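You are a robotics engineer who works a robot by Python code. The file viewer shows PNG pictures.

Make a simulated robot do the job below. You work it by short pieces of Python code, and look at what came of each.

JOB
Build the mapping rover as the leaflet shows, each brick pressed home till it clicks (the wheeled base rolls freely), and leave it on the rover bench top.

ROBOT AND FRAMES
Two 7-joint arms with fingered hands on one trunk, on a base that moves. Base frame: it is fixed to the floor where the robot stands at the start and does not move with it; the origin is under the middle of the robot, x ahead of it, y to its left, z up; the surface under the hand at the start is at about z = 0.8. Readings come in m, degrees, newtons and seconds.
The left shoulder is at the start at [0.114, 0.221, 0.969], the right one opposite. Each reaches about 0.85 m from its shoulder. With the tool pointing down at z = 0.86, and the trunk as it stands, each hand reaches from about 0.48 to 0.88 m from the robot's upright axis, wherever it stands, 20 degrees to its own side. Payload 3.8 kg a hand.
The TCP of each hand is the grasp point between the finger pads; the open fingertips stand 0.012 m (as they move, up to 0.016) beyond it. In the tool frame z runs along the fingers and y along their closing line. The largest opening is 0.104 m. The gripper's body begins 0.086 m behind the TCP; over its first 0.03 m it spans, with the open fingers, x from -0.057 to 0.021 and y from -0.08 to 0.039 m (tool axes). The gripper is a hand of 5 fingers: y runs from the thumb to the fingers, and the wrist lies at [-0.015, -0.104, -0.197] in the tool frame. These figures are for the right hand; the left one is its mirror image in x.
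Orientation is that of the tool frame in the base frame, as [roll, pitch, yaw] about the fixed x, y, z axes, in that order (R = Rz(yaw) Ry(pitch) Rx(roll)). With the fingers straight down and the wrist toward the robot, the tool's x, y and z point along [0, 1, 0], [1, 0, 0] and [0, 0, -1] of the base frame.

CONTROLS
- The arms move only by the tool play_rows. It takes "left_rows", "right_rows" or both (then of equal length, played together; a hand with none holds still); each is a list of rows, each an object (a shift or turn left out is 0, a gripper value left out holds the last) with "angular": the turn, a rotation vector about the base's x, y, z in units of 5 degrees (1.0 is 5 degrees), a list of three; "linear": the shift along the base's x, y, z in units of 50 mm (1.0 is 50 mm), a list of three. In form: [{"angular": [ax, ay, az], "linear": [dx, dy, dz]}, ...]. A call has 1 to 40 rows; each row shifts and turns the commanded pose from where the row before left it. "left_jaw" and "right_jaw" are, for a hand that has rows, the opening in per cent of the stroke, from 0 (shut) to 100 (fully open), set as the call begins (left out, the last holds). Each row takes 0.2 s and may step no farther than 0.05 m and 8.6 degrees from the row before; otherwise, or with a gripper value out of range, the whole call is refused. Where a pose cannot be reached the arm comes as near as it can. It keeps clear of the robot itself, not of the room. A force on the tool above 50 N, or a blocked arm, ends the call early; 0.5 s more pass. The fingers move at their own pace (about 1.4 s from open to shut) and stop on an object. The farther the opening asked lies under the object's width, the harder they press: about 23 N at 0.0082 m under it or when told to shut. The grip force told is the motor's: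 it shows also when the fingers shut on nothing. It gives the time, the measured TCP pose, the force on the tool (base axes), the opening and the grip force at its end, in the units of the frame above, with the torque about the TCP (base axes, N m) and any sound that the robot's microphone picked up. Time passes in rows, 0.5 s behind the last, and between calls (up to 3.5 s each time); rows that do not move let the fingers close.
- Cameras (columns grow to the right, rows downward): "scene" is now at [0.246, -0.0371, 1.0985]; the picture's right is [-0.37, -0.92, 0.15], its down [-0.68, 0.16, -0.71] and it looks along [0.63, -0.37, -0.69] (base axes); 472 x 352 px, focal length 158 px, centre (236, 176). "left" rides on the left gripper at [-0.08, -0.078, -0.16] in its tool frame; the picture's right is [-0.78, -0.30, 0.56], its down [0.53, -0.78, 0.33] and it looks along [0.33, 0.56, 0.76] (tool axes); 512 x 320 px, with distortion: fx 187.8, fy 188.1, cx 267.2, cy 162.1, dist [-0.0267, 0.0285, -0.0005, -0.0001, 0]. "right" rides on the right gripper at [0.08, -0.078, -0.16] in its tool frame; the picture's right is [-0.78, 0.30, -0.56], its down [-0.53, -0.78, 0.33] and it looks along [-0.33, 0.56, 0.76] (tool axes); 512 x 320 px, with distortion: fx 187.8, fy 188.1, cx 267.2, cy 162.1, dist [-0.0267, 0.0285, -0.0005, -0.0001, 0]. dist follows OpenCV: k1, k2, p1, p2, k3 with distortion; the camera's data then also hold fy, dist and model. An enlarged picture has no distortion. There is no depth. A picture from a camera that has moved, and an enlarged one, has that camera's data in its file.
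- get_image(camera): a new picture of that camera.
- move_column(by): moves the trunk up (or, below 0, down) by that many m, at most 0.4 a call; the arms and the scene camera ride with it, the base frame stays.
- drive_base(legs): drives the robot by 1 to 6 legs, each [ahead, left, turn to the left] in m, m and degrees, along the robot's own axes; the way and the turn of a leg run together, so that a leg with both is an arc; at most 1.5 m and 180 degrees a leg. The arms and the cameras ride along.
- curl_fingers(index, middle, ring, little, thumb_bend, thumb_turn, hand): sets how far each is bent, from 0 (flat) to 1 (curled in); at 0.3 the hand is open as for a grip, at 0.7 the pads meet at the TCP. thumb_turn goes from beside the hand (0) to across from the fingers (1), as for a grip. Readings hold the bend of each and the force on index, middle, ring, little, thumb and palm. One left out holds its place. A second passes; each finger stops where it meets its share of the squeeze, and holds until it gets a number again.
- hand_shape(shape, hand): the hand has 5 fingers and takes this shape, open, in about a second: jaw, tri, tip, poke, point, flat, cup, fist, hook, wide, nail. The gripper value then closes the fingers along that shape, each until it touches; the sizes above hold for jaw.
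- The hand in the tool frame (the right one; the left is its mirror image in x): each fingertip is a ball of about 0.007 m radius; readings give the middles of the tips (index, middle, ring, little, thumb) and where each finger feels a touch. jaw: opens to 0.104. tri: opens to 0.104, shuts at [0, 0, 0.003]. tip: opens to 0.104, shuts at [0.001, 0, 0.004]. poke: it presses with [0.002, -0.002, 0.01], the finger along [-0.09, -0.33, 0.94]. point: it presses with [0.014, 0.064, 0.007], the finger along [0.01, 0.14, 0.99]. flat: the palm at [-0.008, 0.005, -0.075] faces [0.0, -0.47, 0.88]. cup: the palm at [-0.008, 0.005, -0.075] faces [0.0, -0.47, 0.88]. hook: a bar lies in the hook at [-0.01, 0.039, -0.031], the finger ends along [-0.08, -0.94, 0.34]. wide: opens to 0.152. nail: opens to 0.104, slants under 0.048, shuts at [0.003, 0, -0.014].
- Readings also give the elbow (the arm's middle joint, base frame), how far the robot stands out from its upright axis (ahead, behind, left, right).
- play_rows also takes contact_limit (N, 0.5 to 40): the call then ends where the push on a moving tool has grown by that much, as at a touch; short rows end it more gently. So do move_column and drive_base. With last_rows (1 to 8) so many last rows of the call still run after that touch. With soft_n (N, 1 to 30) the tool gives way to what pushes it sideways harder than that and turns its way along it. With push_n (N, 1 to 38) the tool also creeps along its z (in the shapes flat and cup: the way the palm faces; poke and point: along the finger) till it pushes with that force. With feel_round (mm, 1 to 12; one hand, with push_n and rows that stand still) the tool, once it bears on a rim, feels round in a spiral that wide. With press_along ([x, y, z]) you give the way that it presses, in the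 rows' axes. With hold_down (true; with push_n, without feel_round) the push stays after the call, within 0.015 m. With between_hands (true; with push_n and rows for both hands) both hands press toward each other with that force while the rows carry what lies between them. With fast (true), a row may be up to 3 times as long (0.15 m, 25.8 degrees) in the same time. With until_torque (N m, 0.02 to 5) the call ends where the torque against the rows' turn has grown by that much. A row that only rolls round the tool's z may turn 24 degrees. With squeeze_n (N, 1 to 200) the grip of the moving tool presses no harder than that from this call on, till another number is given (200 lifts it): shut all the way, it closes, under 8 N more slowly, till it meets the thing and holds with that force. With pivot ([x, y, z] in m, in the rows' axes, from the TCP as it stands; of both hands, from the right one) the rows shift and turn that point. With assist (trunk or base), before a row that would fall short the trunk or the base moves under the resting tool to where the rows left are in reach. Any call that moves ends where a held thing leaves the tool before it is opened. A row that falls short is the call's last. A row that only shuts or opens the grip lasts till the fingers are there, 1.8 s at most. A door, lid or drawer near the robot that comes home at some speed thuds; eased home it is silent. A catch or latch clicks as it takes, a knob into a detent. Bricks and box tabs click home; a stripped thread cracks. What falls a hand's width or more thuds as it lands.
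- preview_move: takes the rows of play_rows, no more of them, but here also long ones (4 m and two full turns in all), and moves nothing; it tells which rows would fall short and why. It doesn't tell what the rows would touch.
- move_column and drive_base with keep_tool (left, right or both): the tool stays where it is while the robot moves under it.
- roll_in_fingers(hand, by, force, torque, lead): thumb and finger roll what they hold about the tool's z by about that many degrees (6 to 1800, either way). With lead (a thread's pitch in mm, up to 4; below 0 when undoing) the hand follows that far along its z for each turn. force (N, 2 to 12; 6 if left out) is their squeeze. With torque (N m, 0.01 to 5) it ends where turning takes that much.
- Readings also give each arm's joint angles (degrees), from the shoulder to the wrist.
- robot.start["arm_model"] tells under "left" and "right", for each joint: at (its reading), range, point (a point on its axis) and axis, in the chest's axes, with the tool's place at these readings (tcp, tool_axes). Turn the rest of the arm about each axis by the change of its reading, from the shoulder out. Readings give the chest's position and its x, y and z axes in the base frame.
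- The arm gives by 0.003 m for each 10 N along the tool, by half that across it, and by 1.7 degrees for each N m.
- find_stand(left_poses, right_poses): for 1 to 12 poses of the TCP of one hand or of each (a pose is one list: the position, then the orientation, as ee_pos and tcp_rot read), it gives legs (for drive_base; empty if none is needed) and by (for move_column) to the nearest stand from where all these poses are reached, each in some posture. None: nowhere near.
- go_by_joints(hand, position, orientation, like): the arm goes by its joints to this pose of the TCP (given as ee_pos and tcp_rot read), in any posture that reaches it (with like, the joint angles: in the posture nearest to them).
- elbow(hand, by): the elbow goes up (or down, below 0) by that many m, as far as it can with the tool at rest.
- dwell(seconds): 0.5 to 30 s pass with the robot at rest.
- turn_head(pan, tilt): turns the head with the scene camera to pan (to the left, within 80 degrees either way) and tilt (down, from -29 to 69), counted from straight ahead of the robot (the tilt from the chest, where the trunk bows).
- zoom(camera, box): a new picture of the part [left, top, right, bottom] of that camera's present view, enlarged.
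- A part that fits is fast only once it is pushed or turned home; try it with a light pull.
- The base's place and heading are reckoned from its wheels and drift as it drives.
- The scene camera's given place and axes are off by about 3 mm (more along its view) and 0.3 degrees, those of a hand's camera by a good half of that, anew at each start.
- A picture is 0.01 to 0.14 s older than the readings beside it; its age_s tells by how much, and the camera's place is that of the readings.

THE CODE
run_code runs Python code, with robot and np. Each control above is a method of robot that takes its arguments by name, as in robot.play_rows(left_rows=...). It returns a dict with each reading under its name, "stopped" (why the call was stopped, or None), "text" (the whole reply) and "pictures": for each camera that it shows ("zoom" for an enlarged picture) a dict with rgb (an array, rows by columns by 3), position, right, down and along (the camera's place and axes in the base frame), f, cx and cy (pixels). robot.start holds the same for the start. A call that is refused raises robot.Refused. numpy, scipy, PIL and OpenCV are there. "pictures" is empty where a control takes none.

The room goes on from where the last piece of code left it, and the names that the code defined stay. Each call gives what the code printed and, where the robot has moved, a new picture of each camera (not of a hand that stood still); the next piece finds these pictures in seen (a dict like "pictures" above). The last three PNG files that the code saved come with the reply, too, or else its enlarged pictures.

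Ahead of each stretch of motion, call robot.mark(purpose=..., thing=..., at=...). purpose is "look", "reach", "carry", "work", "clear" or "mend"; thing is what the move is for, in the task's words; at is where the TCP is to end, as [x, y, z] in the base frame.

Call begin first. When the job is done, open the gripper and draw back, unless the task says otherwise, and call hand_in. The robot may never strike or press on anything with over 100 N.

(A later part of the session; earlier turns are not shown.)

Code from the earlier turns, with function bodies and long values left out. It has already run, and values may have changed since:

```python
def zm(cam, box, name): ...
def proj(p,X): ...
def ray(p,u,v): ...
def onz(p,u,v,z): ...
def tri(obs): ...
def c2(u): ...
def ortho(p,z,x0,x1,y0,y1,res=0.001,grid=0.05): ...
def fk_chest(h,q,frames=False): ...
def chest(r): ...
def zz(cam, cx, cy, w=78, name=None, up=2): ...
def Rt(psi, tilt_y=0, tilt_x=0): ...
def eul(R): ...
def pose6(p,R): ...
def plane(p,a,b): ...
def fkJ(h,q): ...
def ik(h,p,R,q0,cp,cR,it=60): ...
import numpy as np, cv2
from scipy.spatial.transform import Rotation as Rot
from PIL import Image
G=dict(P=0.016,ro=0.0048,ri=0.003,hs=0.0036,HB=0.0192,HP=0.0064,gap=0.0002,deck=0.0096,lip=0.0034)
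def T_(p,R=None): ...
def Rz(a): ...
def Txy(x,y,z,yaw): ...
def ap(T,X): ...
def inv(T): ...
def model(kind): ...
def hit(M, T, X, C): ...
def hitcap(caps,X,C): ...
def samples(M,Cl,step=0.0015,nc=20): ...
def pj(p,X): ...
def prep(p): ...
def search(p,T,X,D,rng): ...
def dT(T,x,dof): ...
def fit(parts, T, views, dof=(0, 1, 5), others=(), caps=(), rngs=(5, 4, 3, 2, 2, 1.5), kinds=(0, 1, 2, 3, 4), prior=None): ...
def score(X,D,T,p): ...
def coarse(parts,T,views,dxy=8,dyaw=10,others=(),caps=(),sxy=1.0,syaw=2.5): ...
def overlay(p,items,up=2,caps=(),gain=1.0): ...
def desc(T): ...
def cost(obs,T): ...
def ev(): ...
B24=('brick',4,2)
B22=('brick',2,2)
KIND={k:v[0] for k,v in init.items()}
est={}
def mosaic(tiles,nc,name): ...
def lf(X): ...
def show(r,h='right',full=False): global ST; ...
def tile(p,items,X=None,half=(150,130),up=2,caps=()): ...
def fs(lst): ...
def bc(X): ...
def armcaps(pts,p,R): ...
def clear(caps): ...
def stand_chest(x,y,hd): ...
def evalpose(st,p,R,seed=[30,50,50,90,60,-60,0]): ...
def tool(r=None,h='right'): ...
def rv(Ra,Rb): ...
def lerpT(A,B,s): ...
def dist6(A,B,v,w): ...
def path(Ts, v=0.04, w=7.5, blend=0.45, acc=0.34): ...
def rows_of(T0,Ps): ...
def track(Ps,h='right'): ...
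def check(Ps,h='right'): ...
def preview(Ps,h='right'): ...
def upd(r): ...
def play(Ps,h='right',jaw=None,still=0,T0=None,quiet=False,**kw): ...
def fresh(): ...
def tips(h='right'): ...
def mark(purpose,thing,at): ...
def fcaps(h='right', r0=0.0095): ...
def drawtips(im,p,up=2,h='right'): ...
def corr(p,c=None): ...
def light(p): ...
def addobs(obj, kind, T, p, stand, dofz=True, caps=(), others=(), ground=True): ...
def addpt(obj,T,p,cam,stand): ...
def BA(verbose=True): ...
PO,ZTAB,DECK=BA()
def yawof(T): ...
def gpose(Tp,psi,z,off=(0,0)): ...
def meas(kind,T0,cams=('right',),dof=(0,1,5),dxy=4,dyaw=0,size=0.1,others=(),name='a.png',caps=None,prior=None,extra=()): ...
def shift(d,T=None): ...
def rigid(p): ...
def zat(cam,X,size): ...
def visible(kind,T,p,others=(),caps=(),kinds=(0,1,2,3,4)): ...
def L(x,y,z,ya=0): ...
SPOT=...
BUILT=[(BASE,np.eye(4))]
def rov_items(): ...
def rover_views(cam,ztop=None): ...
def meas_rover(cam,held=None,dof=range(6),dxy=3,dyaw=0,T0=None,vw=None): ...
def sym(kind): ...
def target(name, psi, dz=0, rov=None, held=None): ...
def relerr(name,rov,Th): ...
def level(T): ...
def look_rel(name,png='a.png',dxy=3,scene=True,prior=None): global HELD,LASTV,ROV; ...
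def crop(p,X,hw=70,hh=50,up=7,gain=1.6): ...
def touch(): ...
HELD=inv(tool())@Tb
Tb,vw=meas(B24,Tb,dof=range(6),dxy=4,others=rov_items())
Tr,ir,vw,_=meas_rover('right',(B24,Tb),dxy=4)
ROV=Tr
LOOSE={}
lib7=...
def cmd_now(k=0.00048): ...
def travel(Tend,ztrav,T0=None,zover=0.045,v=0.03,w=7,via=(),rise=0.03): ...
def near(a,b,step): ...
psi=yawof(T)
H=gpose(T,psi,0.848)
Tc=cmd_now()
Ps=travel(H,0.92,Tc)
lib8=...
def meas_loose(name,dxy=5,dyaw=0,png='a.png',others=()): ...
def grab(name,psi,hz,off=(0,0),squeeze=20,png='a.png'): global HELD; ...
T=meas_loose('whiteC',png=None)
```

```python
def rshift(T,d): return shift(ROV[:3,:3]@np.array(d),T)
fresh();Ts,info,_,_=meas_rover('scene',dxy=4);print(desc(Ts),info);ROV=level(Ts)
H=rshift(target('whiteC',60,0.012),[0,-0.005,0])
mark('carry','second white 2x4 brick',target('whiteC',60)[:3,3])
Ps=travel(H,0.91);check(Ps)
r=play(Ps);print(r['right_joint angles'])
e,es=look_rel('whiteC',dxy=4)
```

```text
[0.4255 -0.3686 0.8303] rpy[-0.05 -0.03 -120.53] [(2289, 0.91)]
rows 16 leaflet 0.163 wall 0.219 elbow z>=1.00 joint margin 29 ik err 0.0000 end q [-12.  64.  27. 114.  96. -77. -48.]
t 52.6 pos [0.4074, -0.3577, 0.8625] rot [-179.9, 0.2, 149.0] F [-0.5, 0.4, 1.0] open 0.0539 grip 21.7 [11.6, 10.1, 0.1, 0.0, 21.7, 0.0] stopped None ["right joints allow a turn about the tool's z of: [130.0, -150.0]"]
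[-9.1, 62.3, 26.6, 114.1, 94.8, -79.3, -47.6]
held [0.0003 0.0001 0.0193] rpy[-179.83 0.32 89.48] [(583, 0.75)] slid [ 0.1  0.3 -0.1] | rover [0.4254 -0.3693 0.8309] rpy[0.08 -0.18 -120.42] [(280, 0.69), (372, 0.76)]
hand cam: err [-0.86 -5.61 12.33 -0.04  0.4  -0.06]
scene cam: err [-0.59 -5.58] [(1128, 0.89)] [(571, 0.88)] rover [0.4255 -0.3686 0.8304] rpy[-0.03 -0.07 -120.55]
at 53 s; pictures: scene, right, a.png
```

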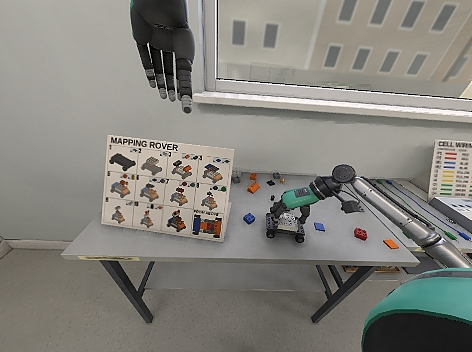

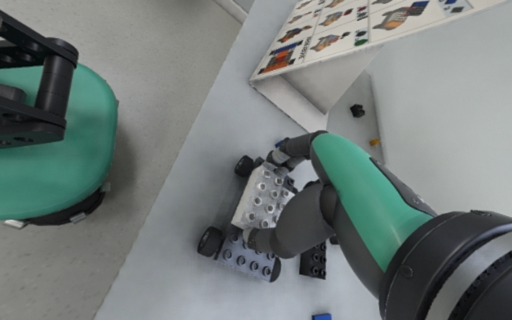

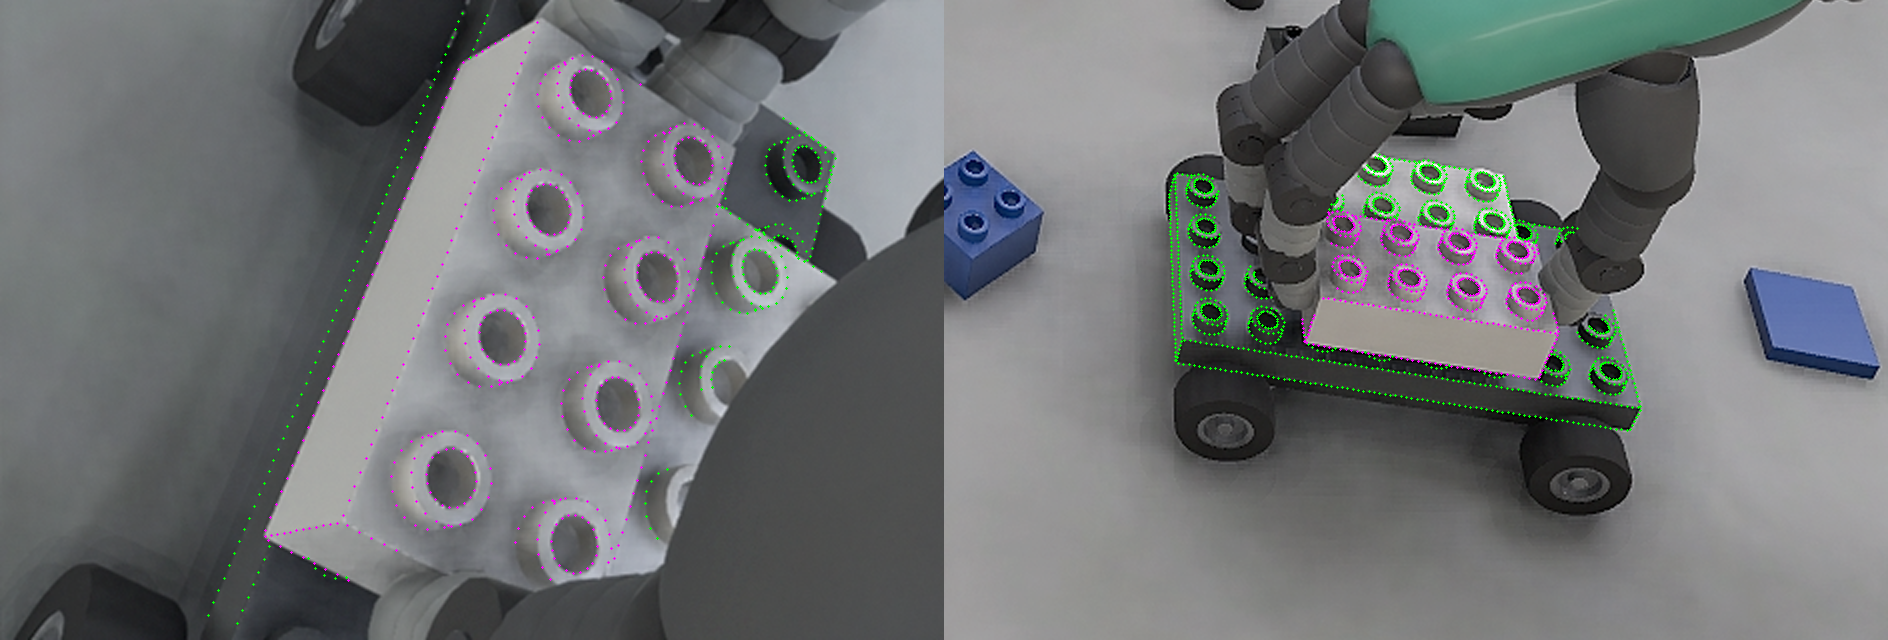

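```python
lib9=r'''
def fuse(e,es,w=0.5):
    f=e.copy()
    if es is not None and np.abs(es[:2]-e[:2]).max()<1.5: f[:2]=e[:2]*(1-w)+es[:2]*w
    return f
def corrected(f,dz,rot=True,bias=(0,0)):
    # tool pose that brings the held part from error f to dz (m) over home
    R=ROV[:3,:3];Th=tool()@HELD;c=Th[:3,3]
    dR=Rot.from_rotvec(-R@np.radians(f[3:]*(1 if rot is True else np.array(rot)))).as_matrix()
    M=T_(c+R@np.r_[np.array(bias)*1e-3-f[:2]*1e-3,dz-f[2]*1e-3],dR)@T_(-c)
    return M@tool()
def seat(name,f,dz=0.0065,rot=True,limit=4,bias=(0,0),down=5,v=0.005):
    H=corrected(f,dz,rot,bias)
    Ps=path([tool(),H],v=v,acc=0.6)+[H]+[shift([0,0,-0.0015*i],H) for i in range(1,down+1)]
    r=play(Ps,contact_limit=limit);touch();return r
def heard(r): return 'heard' in r['text']
'''
open('bl9.py','w').write(lib9);exec(lib9)
r=seat('whiteC',fuse(e,es))
e,es=look_rel('whiteC')
```

```text
t 55.0 pos [0.4119, -0.3616, 0.8516] rot [-179.3, 0.1, 149.1] F [0.2, 0.0, 1.8] open 0.0539 grip 22.4 [11.5, 10.0, 0.0, 0.0, 21.6, 0.1] stopped stopped in row 9 (right hand): the force on the tool changed by as much as was asked; the commanded pose now lies on the row's line, as far along as the tool got ["right joints allow a turn about the tool's z of: [130.0, -150.0]", "stopped in row 9 (right hand): the force on the tool changed by as much as was asked; the commanded pose now lies on the row's line, as far along as the tool got"]
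['right_torque: [0.0, 0.0, 0.06]', 'right_touch: [[0.0085, 0.032, 0.004], [-0.0094, 0.0316, 0.0034], -, -, [0.0007, -0.0326, 0.0029]]']
held [0.0003 0.0002 0.0192] rpy[-179.71 0.47 89.82] [(567, 0.77)] slid [ 0.   0.1 -0. ] | rover [0.4252 -0.3698 0.8292] rpy[-0.06 -0.26 -120.73] [(366, 0.71), (382, 0.77)]
hand cam: err [-0.17  0.11  3.12 -0.13  0.03  0.01]
scene cam: err [0.13 0.22] [(1020, 0.85)] [(576, 0.88)] rover [0.4257 -0.3684 0.8302] rpy[0.06 -0.20 -120.90]
at 55 s; pictures: scene, right, a.png
```

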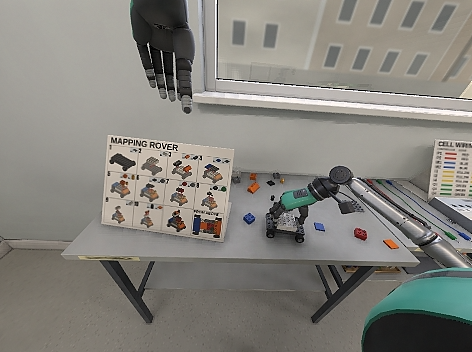

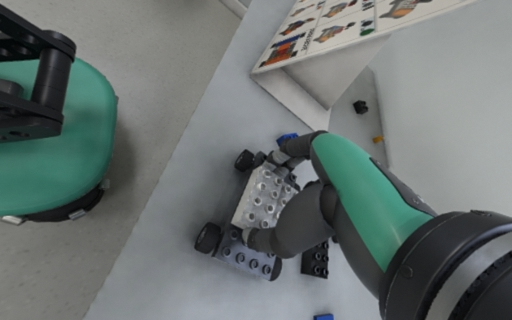

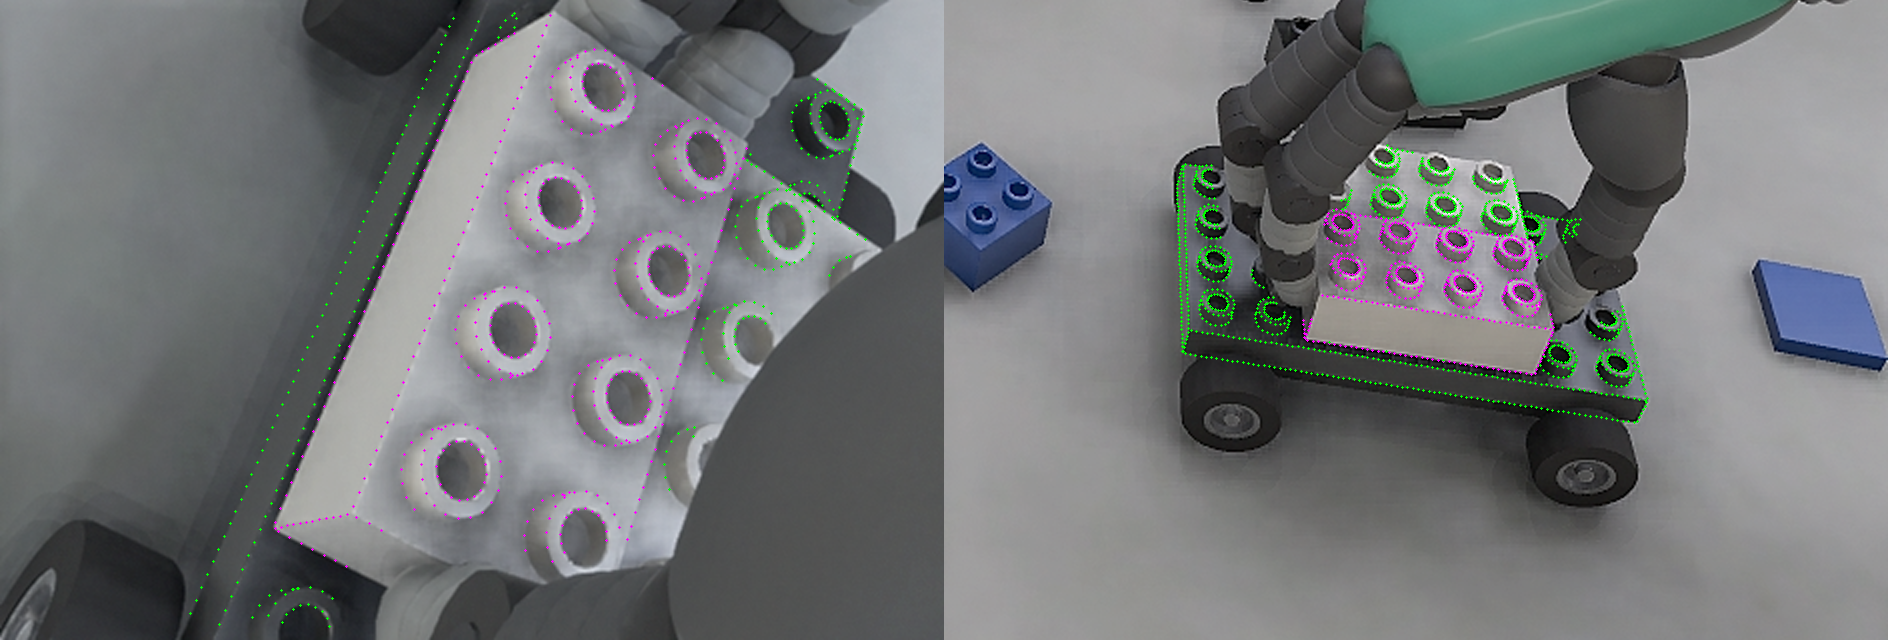

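```python
mark('work','second white 2x4 brick',tool()[:3,3]-[0,0,0.003])
r=play([],still=6,jaw=0,squeeze_n=26,push_n=26);touch()
e,es=look_rel('whiteC')
```

```text
t 56.5 pos [0.4128, -0.3585, 0.8468] rot [179.7, 0.7, 149.0] F [0.9, -0.1, 27.3] open 0.0528 grip 23.0 [20.8, 11.7, 0.1, 0.1, 23.4, 0.1] stopped None ["right joints allow a turn about the tool's z of: [120.0, -150.0]"]
['right_mean force: [-0.26, 0.05, 17.62]', 'right_torque: [0.36, -0.11, 0.04]', 'right_touch: [[0.0102, 0.0351, 0.0082], [-0.0086, 0.0319, 0.0034], -, -, [-0.0004, -0.0321, 0.003]]']
held [-0.0001 -0.0000 0.0181] rpy[-178.81 0.05 89.69] [(568, 0.76)] slid [-0.4 -0.2 -1.2] | rover [0.4267 -0.3670 0.8287] rpy[0.23 -0.15 -120.70] [(360, 0.6), (352, 0.75)]
hand cam: err [-0.27  0.08  0.12 -0.71  0.5   0.01]
scene cam: err [0.09 0.05] [(927, 0.8)] [(584, 0.9)] rover [0.4268 -0.3668 0.8300] rpy[0.01 -0.17 -120.92]
at 57 s; pictures: scene, right, a.png
```

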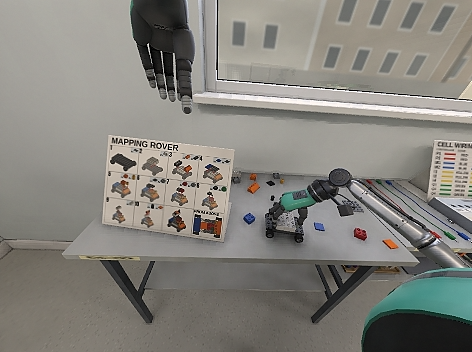

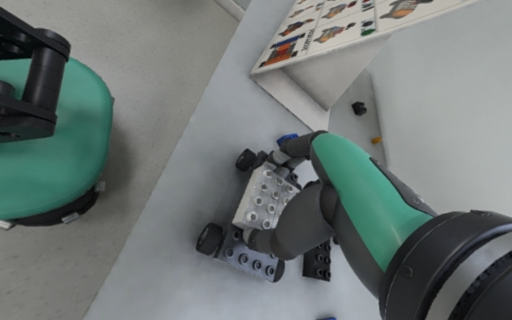

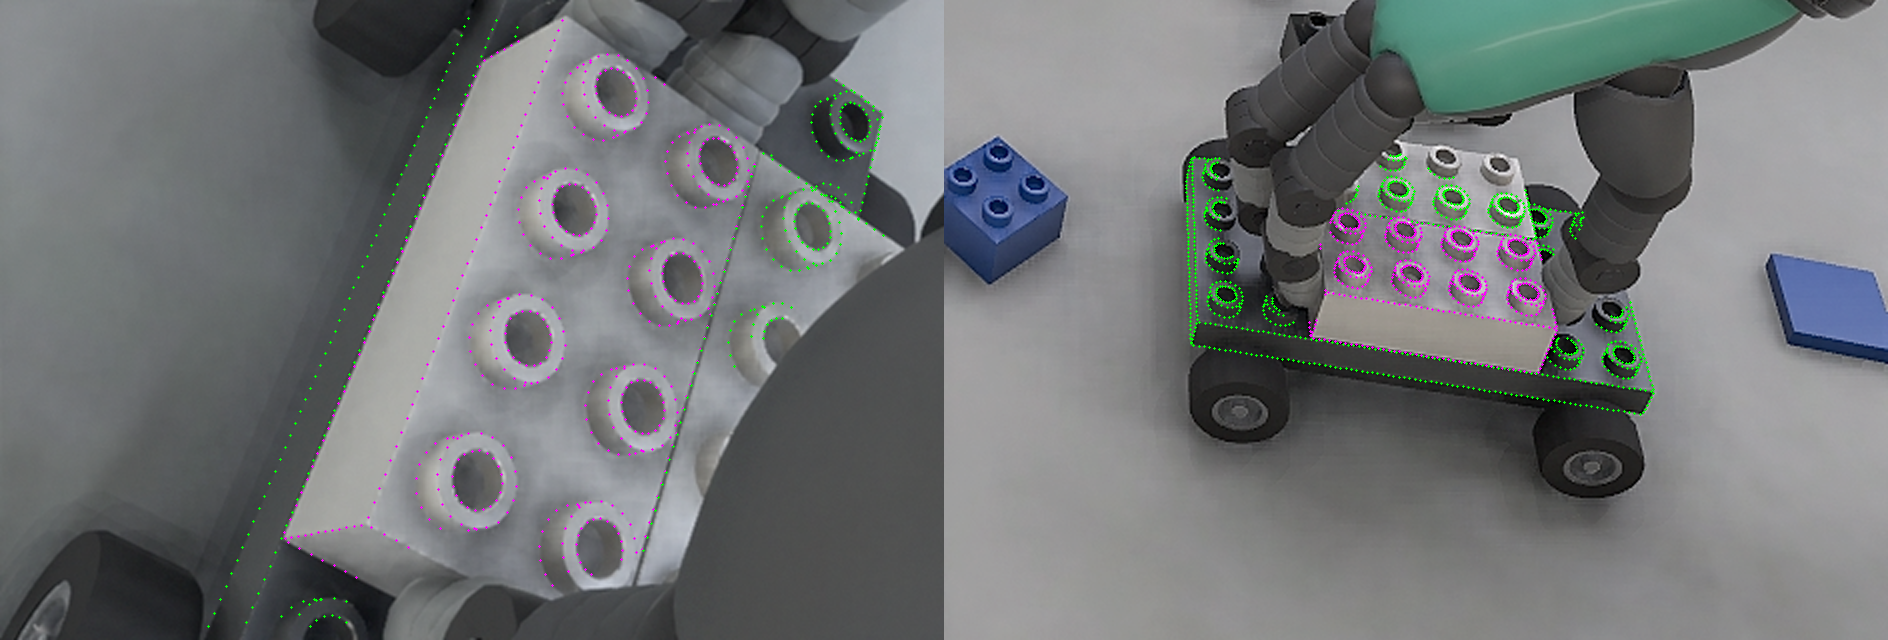

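```python
lib10=r'''
def let_go_over(name,width,xy=(0,0),clear=0.018,R=None,extra=6):
    # unload, open a little, rise till the tips clear the part's top, over the point xy (rover axes) of it
    k=KIND[name];Tc=cmd_now();T0=tool();top=model(k)['h']+(0 if k[0]=='tile' else G['hs'])
    up=ap(ROV,SPOT[name][:3,3]+[xy[0],xy[1],top+clear]);R=Rt(yawof(T0)-90) if R is None else R
    A=T0.copy();A[2,3]+=0.002;B=T0.copy();B[2,3]=up[2]
    Ps=path([Tc,A],v=0.006,acc=0.7)+path([A,B,T_(up,R)],v=0.007,acc=0.7,blend=0.3)
    return play(Ps,jaw=(width+extra)/104*100,T0=Tc)
def press_top(F=26,n=8,jaw=0):
    r=play([],still=n,jaw=jaw,squeeze_n=8,push_n=F);touch();return r
def check_seat(name,png='a.png',dz=0):
    global ROV
    fresh();k=KIND[name];out=None
    Tr,ir,vw,caps=meas_rover('right',(k,ROV@SPOT[name]),dxy=4)
    Tb=Tr@SPOT[name]@T_([0,0,dz]);oth=[(a,Tr@b) for a,b in BUILT]
    ph=zat('right',Tb[:3,3]+[0,0,model(k)['h']*0.6],0.1 if max(k[1:])>2 else 0.06)
    try:
        Tb,ih,_=fit(k,Tb,[ph],dof=range(5) if k[1]==1 else range(6),caps=caps,others=oth);out=relerr(name,Tr,Tb);print('seat err',np.round(out,2),ih,ir)
    except Exception as ex: print(repr(ex))
    ROV=Tr;ps=zat('scene',Tb[:3,3],0.08)
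    if png: mosaic([overlay(ph,[(k,Tb)]+oth,2,caps,1.3)[:640,:944],overlay(ps,[],2,(),1.4)[32:672,:944]],2,png)
    return out
'''
open('bl10.py','w').write(lib10);exec(lib10)
r=let_go_over('whiteC',64,(-0.003,-0.002))
r=press_top()
check_seat('whiteC')
```

```text
t 58.9 pos [0.412, -0.3566, 0.8712] rot [-179.3, -0.6, 149.0] F [-0.3, 1.0, -0.6] open 0.0687 grip 0.0 [0.1, 0.0, 0.0, 0.0, 0.1, 0.1] stopped None ["right joints allow a turn about the tool's z of: [120.0, -150.0]"]
t 63.0 pos [0.4121, -0.3544, 0.8654] rot [-179.6, 0.3, 148.8] F [-1.0, 1.0, 25.7] open 0.0 grip 7.7 [0.0, 0.0, 0.0, 0.0, 35.8, 0.0] stopped None ["right joints allow a turn about the tool's z of: [130.0, -150.0]", 'heard: click']
['right_mean force: [-0.6, 0.22, 17.79]', 'right_torque: [-0.12, -0.02, -0.01]', 'right_touch: [-, -, -, -, [-0.0031, -0.0035, 0.0077]]']
seat err [ 0.14 -1.24  3.51 -0.12  1.84  0.65] [(288, 0.36)] [(260, 0.39), (690, 0.28)]
at 63 s; pictures: scene, right, a.png
```

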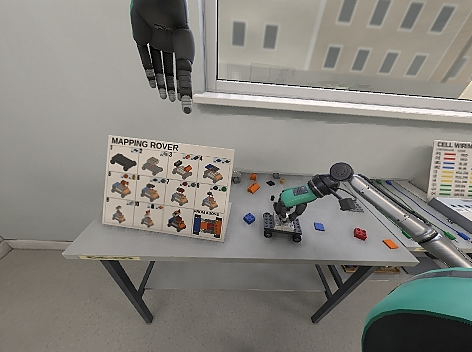

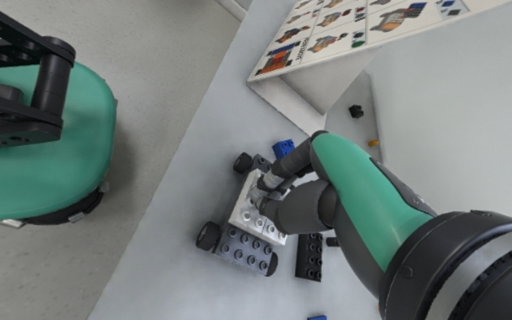

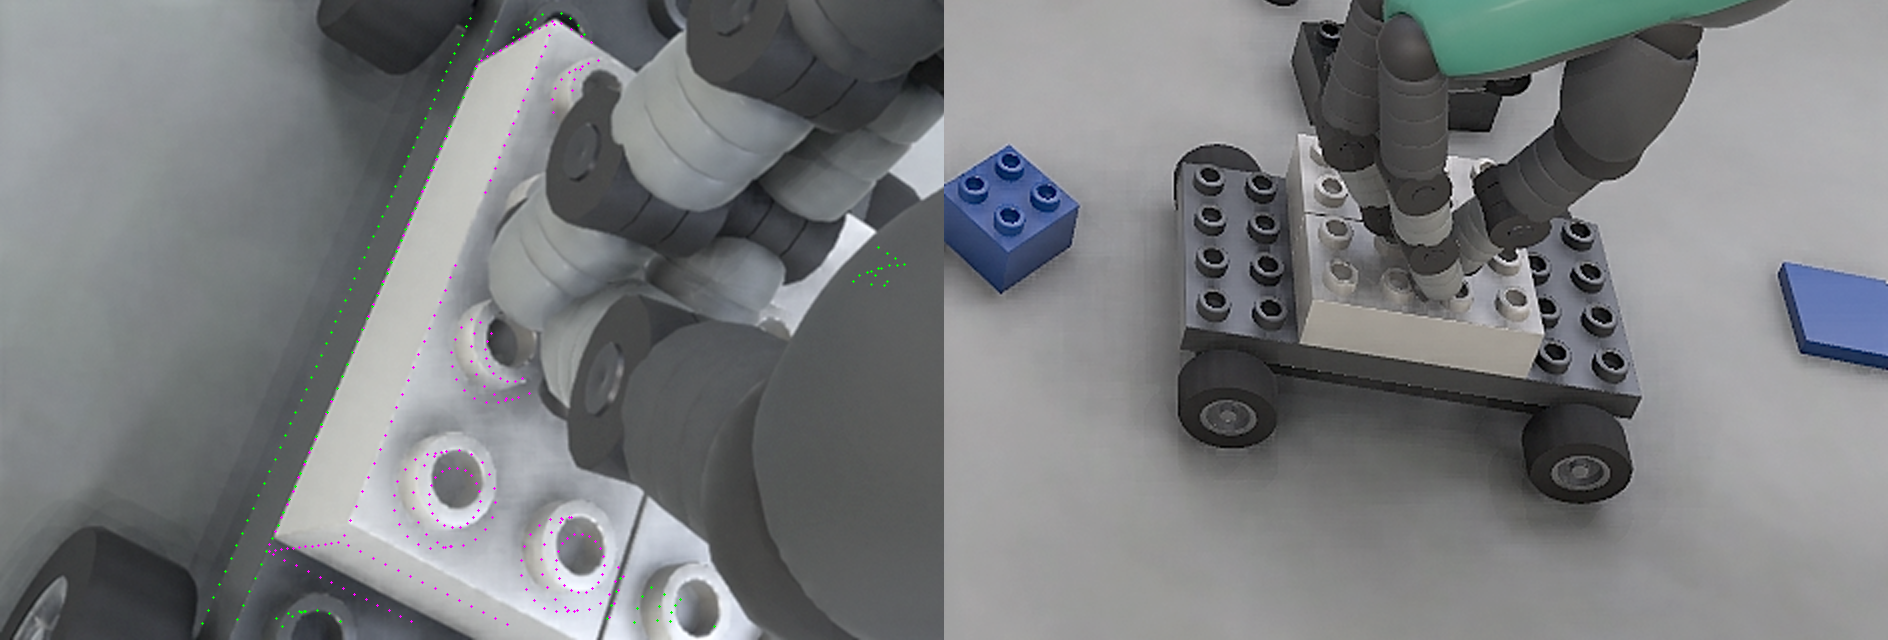

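```python
BUILT.append((B24,SPOT['whiteC']))
def find_rover(cam='scene',held=None,rng=14):
    global ROV
    vw=rover_views(cam);caps=fcaps();oth=[held] if held else []
    T0=level(ROV);T0[2,3]=0.8303 if cam=='scene' else T0[2,3];best=(-9,None)
    for dx in np.arange(-rng,rng+0.1,4):
        T,s=coarse(BUILT,T0@T_([dx*1e-3,0,0]),vw,2,1,oth,caps,syaw=1)
        if s>best[0]: best=(s,T)
    T,info,vw,caps=meas_rover(cam,held,dxy=0,T0=best[1],vw=vw);print('rover',cam,desc(T),info,'moved',np.round((inv(level(ROV))@T)[:3,3]*1e3,1))
    return T,vw,caps
Ts,vw,caps=find_rover();ROV=level(Ts)
Image.fromarray(overlay(vw[0],rov_items(),2,caps,1.3)).save('a.png')
print('blue in rover frame',desc(inv(ROV)@PO['blue']));print('black24',desc(inv(ROV)@LOOSE['black24']))
```

```text
rover scene [0.4301 -0.3610 0.8301] rpy[-0.02 -0.05 -120.82] [(1742, 0.85)] moved [-1.8  0.2  0.2]
blue in rover frame [-0.1173 0.0197 -0.0339] rpy[0.00 0.00 137.87]
black24 [0.0148 0.1105 -0.0339] rpy[0.00 0.00 -171.46]
at 63 s; pictures: a.png
```

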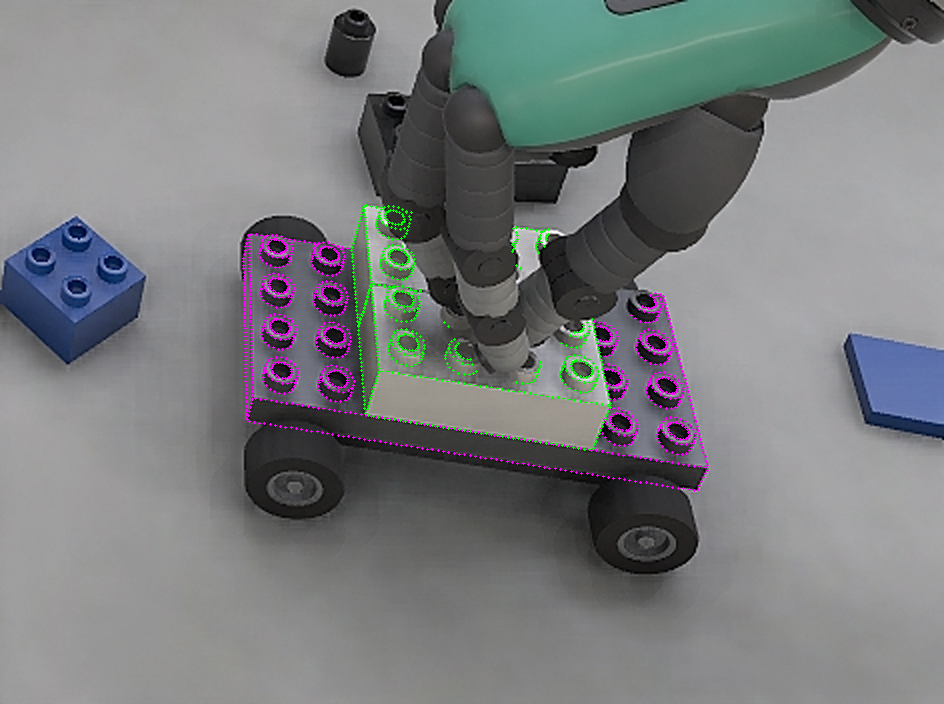

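```python
T=LOOSE['black24'];psi=yawof(T);H=gpose(T,psi,0.848)
mark('reach','black 2x4 brick',gpose(T,psi,0.814)[:3,3])
Tc=cmd_now();Ps=travel(H,0.90,Tc);check(Ps)
r=play(Ps[:3],T0=Tc) if False else None
r=play(Ps,T0=Tc,jaw=73)
T=meas_loose('black24')
```

```text
rows 11 leaflet 0.158 wall 0.208 elbow z>=0.99 joint margin 24 ik err 0.0000 end q [ 46.  61. -21.  71.  97. -88. -72.]
t 65.8 pos [0.5157, -0.4333, 0.8469] rot [-179.7, -1.0, 157.8] F [-0.3, 1.3, 0.2] open 0.0753 grip 0.0 [0.0, 0.0, 0.0, 0.0, 0.0, 0.0] stopped None ["right joints allow a turn about the tool's z of: [230.0, -100.0]"]
free [0.5153 -0.4304 0.7969] rpy[-0.24 -0.07 67.83] [(650, 0.81)]
fit [0.5154 -0.4304 0.7967] rpy[0.00 0.00 67.83] [(650, 0.78)] moved [-2.  -0.1  0.5] in tool [0.0005 0.0029 0.0502] rpy[179.00 0.30 89.97]
at 66 s; pictures: scene, right, a.png
```

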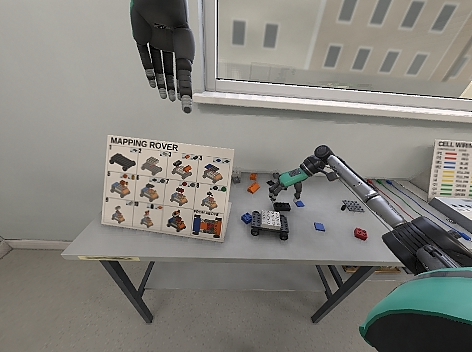

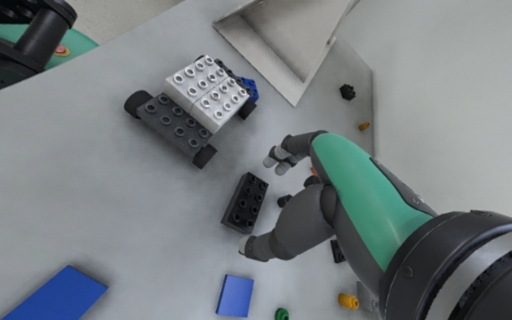

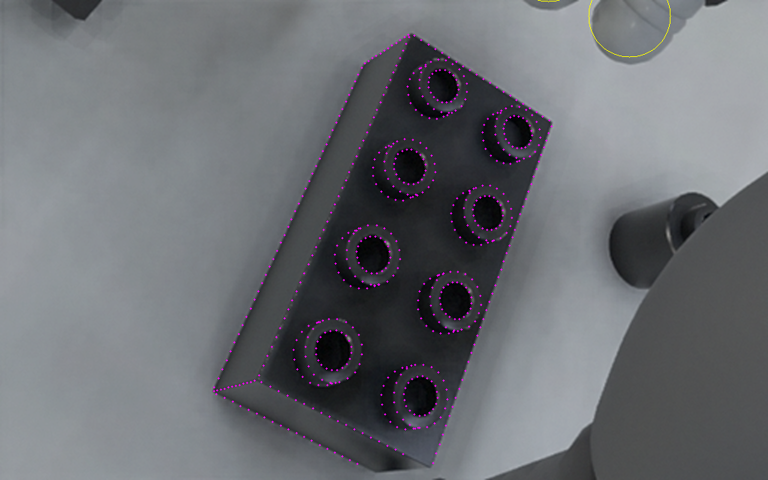

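```python
Ts,vw,caps=find_rover(rng=48);ROV=level(Ts)
Tb,vb=meas(B22,PO['blue'],cams=('scene',),dxy=10,dyaw=10,name=None,others=rov_items());print('blue moved',(Tb[:3,3]-PO['blue'][:3,3])*1e3,'in rover frame',desc(inv(ROV)@Tb))
Image.fromarray(overlay(vw[0],rov_items()+[(B22,Tb)],2,caps,1.3)).save('a.png')
```

```text
rover scene [0.4526 -0.3230 0.8303] rpy[0.04 0.07 -120.78] [(2439, 0.91)] moved [-44.1  -0.1   0.1]
fit [0.5112 -0.2650 0.7962] rpy[0.00 0.00 16.19] [(358, 0.92)]
blue moved [4.0595 5.2533 0.    ] in rover frame [-0.0798 0.0206 -0.0341] rpy[0.00 0.00 136.97]
at 66 s; pictures: a.png
```

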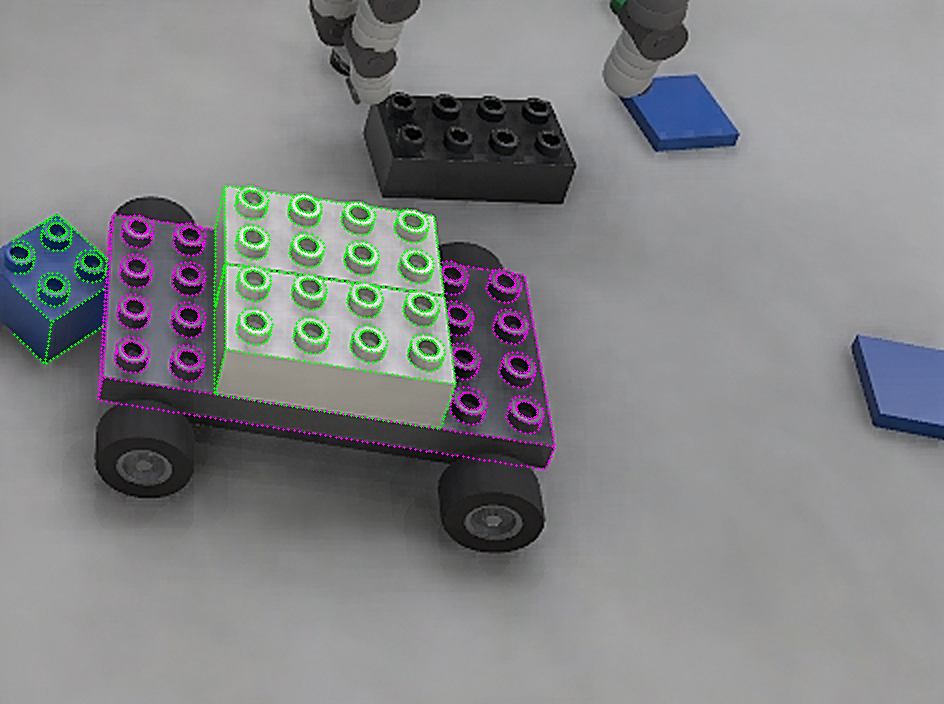

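```python
BLUE=Tb
grab('black24',yawof(LOOSE['black24']),0.0172,squeeze=24)
H=rshift(target('black24',-30,0.012),[-0.005,0,0])
mark('carry','black 2x4 brick',target('black24',-30)[:3,3])
Ps=travel(H,0.90,via=[T_([0.485,-0.36,0.915],Rt(10))]);check(Ps);preview(Ps)
```

```text
t 67.6 pos [0.5171, -0.4293, 0.813] rot [-179.6, -0.1, 157.8] F [0.0, -0.6, 0.7] open 0.0753 grip 0.0 [0.0, 0.0, 0.1, 0.0, 0.0, 0.0] stopped None ["right joints allow a turn about the tool's z of: [160.0, -100.0]"]
t 68.7 pos [0.517, -0.4294, 0.8134] rot [-179.6, 0.1, 157.8] F [0.7, -0.7, 0.1] open 0.0593 grip 23.3 [4.5, 3.7, 0.0, 0.0, 8.3, 0.0] stopped None ["right joints allow a turn about the tool's z of: [160.0, -100.0]"]
['right_mean force: [-0.12, -0.22, -0.19]', 'right_torque: [0.0, 0.0, 0.01]', 'right_touch: [[0.0089, 0.0302, 0.0039], [-0.0093, 0.0299, 0.0038], -, -, [-0.0002, -0.0337, 0.0027]]']
fit [0.5168 -0.4313 0.7962] rpy[-0.35 -0.08 68.29] [(585, 0.78)]
in tool [-0.0005 -0.0017 0.0172] rpy[179.75 0.48 89.51]
rows 21 leaflet 0.058 wall 0.208 elbow z>=0.99 joint margin 15 ik err 0.0000 end q [-32. 126.  25. 127.  57. -62. 109.]
preview: every row is in reach
right fingertips at the last pose, as now bent (base frame): [[0.516, -0.289, 0.856], [0.506, -0.305, 0.856], [0.462, -0.297, 0.916], [0.456, -0.306, 0.922], [0.448, -0.259, 0.857]]
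at 69 s; pictures: scene, right, a.png
```

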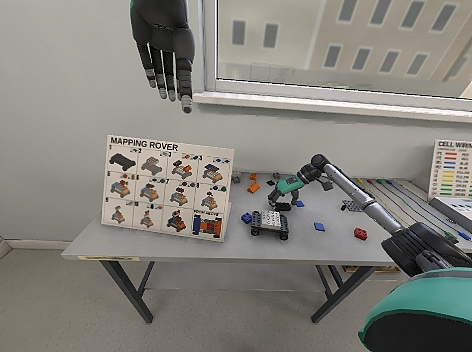

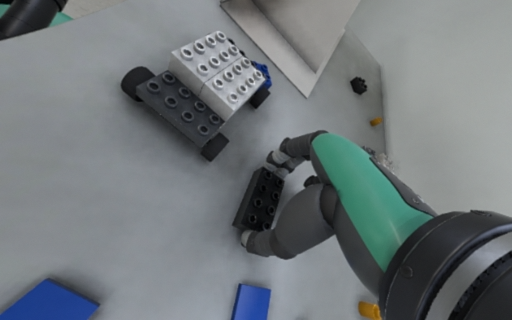

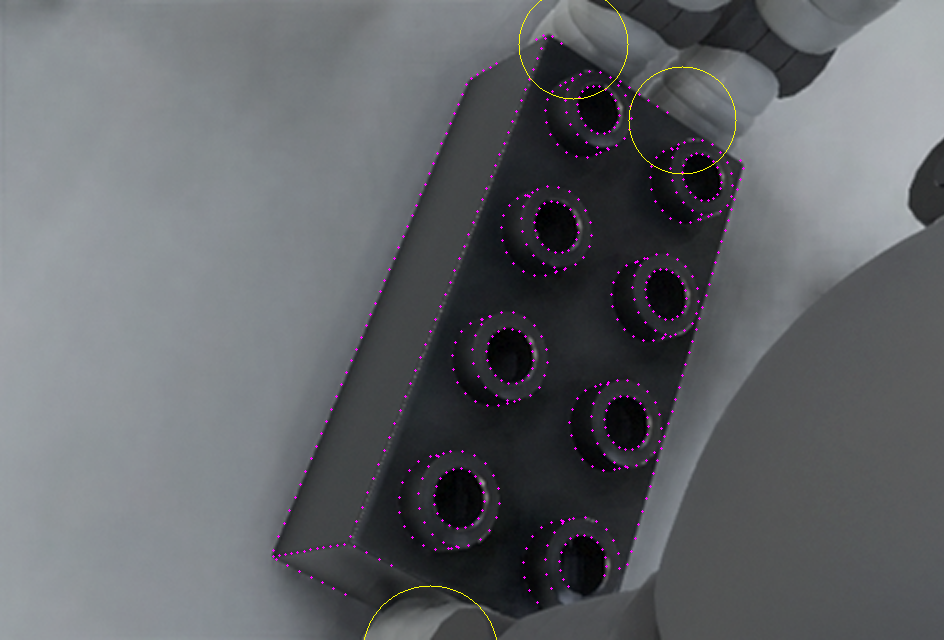

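```python
r=play(Ps);print(r['right_joint angles'],r['right_elbow'])
e,es=look_rel('black24',dxy=4)
```

```text
t 73.3 pos [0.482, -0.2777, 0.8586] rot [-179.5, -0.2, 59.1] F [0.0, -0.4, 0.1] open 0.0543 grip 22.8 [12.0, 10.3, 0.0, 0.1, 22.2, 0.1] stopped None ["right joints allow a turn about the tool's z of: [100.0, -50.0]"]
[-30.5, 124.8, 25.0, 127.8, 57.2, -62.5, 107.6] [0.1999, -0.4511, 1.2303]
held [0.0000 -0.0014 0.0166] rpy[179.16 0.39 89.93] [(578, 0.82)] slid [ 0.6  0.3 -0.6] | rover [0.4510 -0.3237 0.8287] rpy[-0.14 -0.01 -120.60] [(163, 0.9), (30, 0.93)]
hand cam: err [-7.49  1.63 13.25  0.04 -0.63 -0.23]
scene cam: err [-7.39  1.63] [(1882, 0.9)] [(202, 0.71)] rover [0.4529 -0.3234 0.8300] rpy[0.10 0.02 -120.83]
at 73 s; pictures: scene, right, a.png
```

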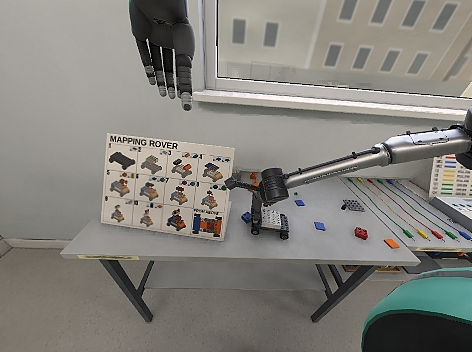

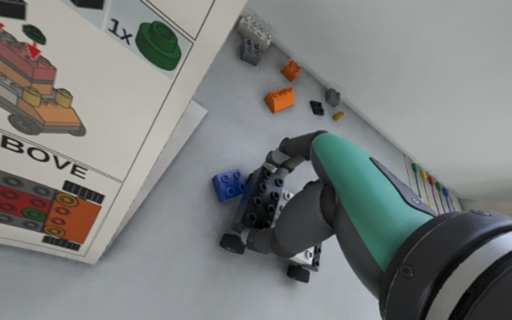

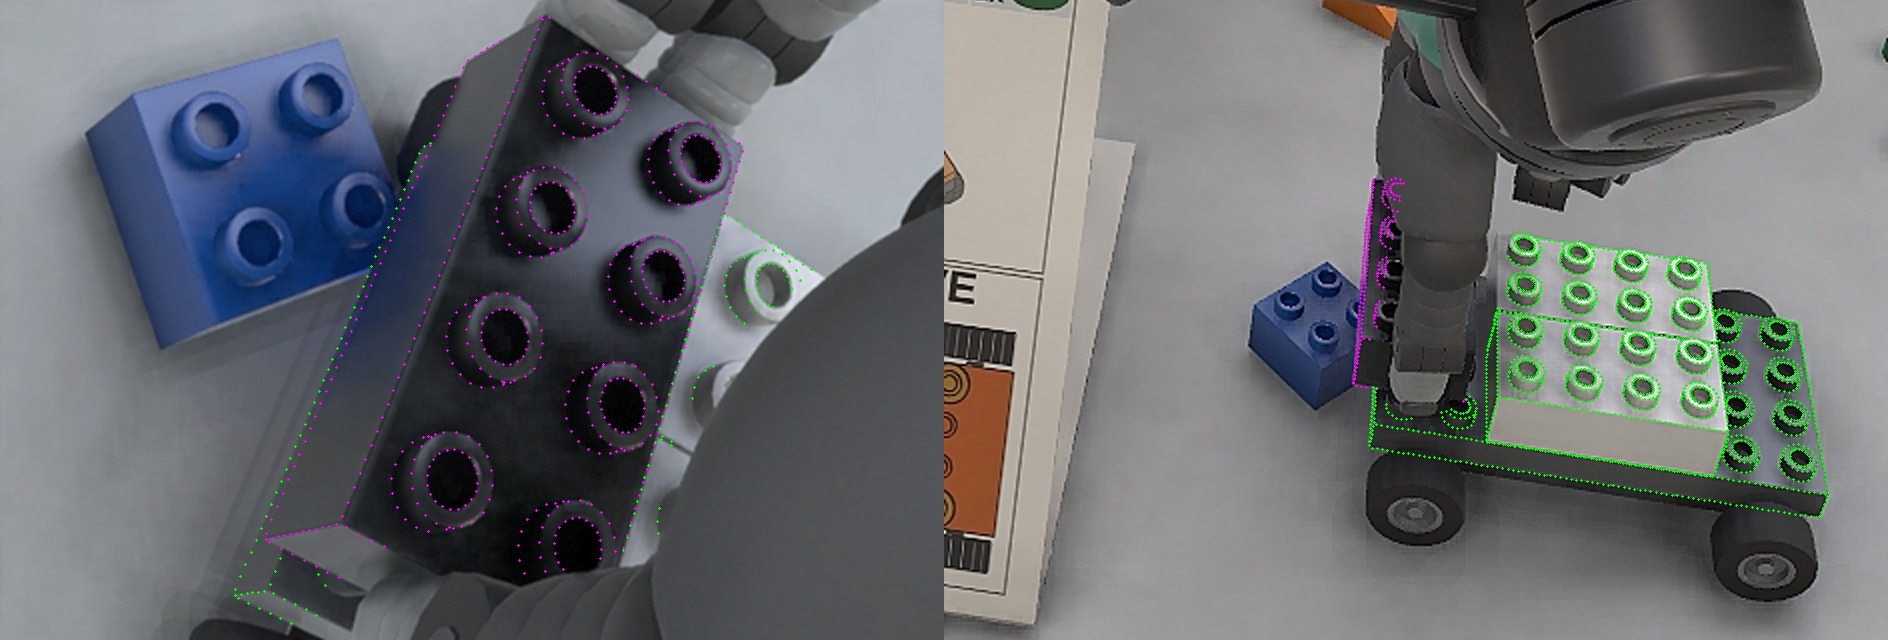

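```python
r=seat('black24',fuse(e,es),bias=(-0.4,0),v=0.004)
e,es=look_rel('black24')
```

```text
t 75.9 pos [0.4774, -0.2839, 0.8497] rot [-179.9, -0.8, 59.0] F [-0.7, -1.1, 1.4] open 0.0518 grip 23.0 [12.0, 11.2, 0.0, 0.1, 23.2, 0.1] stopped stopped in row 10 (right hand): the force on the tool changed by as much as was asked; the commanded pose now lies on the row's line, as far along as the tool got ["right joints allow a turn about the tool's z of: [100.0, -50.0]", "stopped in row 10 (right hand): the force on the tool changed by as much as was asked; the commanded pose now lies on the row's line, as far along as the tool got"]
['right_torque: [0.02, 0.08, -0.04]', 'right_touch: [[0.0086, 0.0306, 0.0035], [-0.0096, 0.0318, 0.0039], -, -, [0.0004, -0.0332, 0.0033]]']
held [-0.0006 -0.0012 0.0165] rpy[179.07 0.15 89.22] [(582, 0.85)] slid [-0.7  0.2 -0.1] | rover [0.4506 -0.3245 0.8294] rpy[-0.22 -0.10 -120.83] [(203, 0.81), (14, 1.0)]
hand cam: err [-0.16  0.97  3.86  0.29 -0.02  0.61]
scene cam: err [-0.35  1.27] [(1620, 0.89)] [(239, 0.64)] rover [0.4522 -0.3239 0.8302] rpy[0.11 0.08 -120.76]
at 76 s; pictures: scene, right, a.png
```

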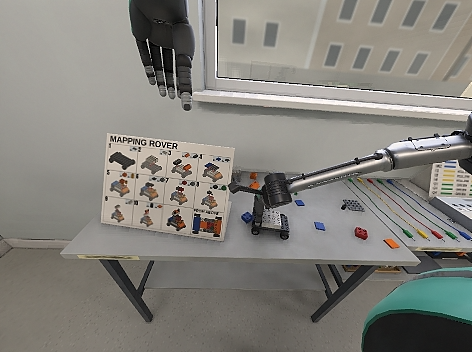

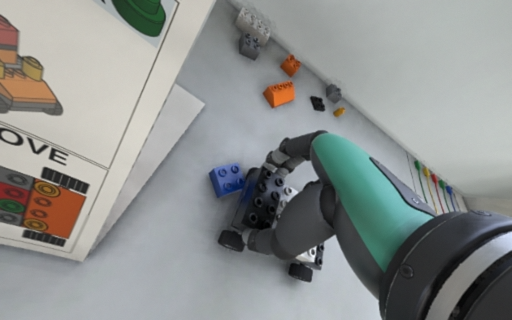

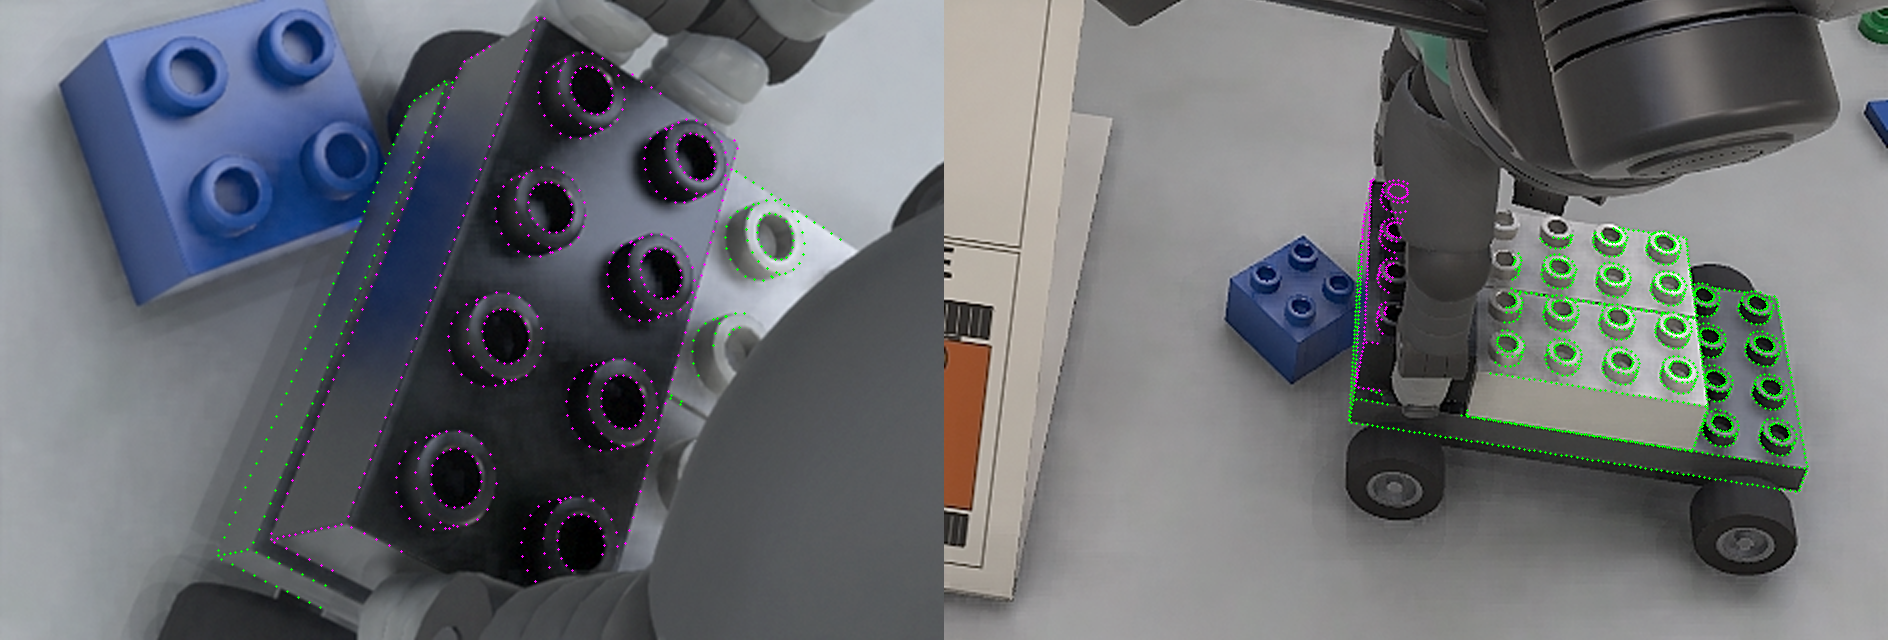

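```python
def nudge(f,limit=5):
    H=corrected(f,f[2]*1e-3-0.0003,bias=(0,0))
    r=play([H,H]+[shift([0,0,-0.001*i],H) for i in(1,2,3)],contact_limit=limit);return r
r=nudge(fuse(e,es))
e,es=look_rel('black24')
f=fuse(e,es)
if np.abs(f[:2]).max()<0.7 and f[2]<3.5:
    mark('work','black 2x4 brick',tool()[:3,3]-[0,0,0.003])
    r=play([],still=6,jaw=0,squeeze_n=26,push_n=24);touch()
    e,es=look_rel('black24')
```

```text
t 77.7 pos [0.4757, -0.2835, 0.8492] rot [-179.4, -0.7, 58.4] F [-0.3, -0.7, 2.0] open 0.0518 grip 23.3 [12.4, 11.1, 0.0, 0.0, 23.9, 0.1] stopped stopped in row 5 (right hand): the force on the tool changed by as much as was asked; the commanded pose now lies on the row's line, as far along as the tool got ["right joints allow a turn about the tool's z of: [100.0, -50.0]", "stopped in row 5 (right hand): the force on the tool changed by as much as was asked; the commanded pose now lies on the row's line, as far along as the tool got"]
held [-0.0005 -0.0013 0.0165] rpy[179.38 0.34 89.05] [(580, 0.85)] slid [ 0.1 -0.  -0.1] | rover [0.4496 -0.3240 0.8297] rpy[-0.27 -0.15 -120.81] [(207, 0.8), (21, 0.95)]
hand cam: err [0.12 0.14 3.17 0.02 0.23 0.16]
scene cam: err [-0.01  0.28] [(1595, 0.88)] [(246, 0.64)] rover [0.4519 -0.3230 0.8302] rpy[0.07 0.05 -120.57]
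t 79.0 pos [0.477, -0.283, 0.8434] rot [-179.9, -1.3, 58.7] F [-0.5, 0.1, 23.6] open 0.0519 grip 23.1 [12.5, 12.0, 0.0, 0.0, 25.0, 0.1] stopped None ["right joints allow a turn about the tool's z of: [90.0, -50.0]", 'heard: click']
['right_mean force: [-0.66, 0.29, 15.26]', 'right_torque: [0.06, 0.13, 0.04]', 'right_touch: [[0.0094, 0.0302, 0.0046], [-0.0093, 0.0296, 0.003], -, -, [-0.0014, -0.0345, 0.0024]]']
held [-0.0005 -0.0020 0.0147] rpy[178.76 -0.02 89.24] [(574, 0.82)] slid [-0.  -0.7 -1.8] | rover [0.4508 -0.3235 0.8286] rpy[-0.22 0.13 -120.49] [(227, 0.81), (23, 0.96)]
hand cam: err [-0.08 -0.01 -0.05  0.12 -0.08 -0.05]
scene cam: err [-0.03  0.05] [(1498, 0.89)] [(264, 0.63)] rover [0.4526 -0.3221 0.8301] rpy[0.08 0.03 -120.60]
at 79 s; pictures: scene, right, a.png
```

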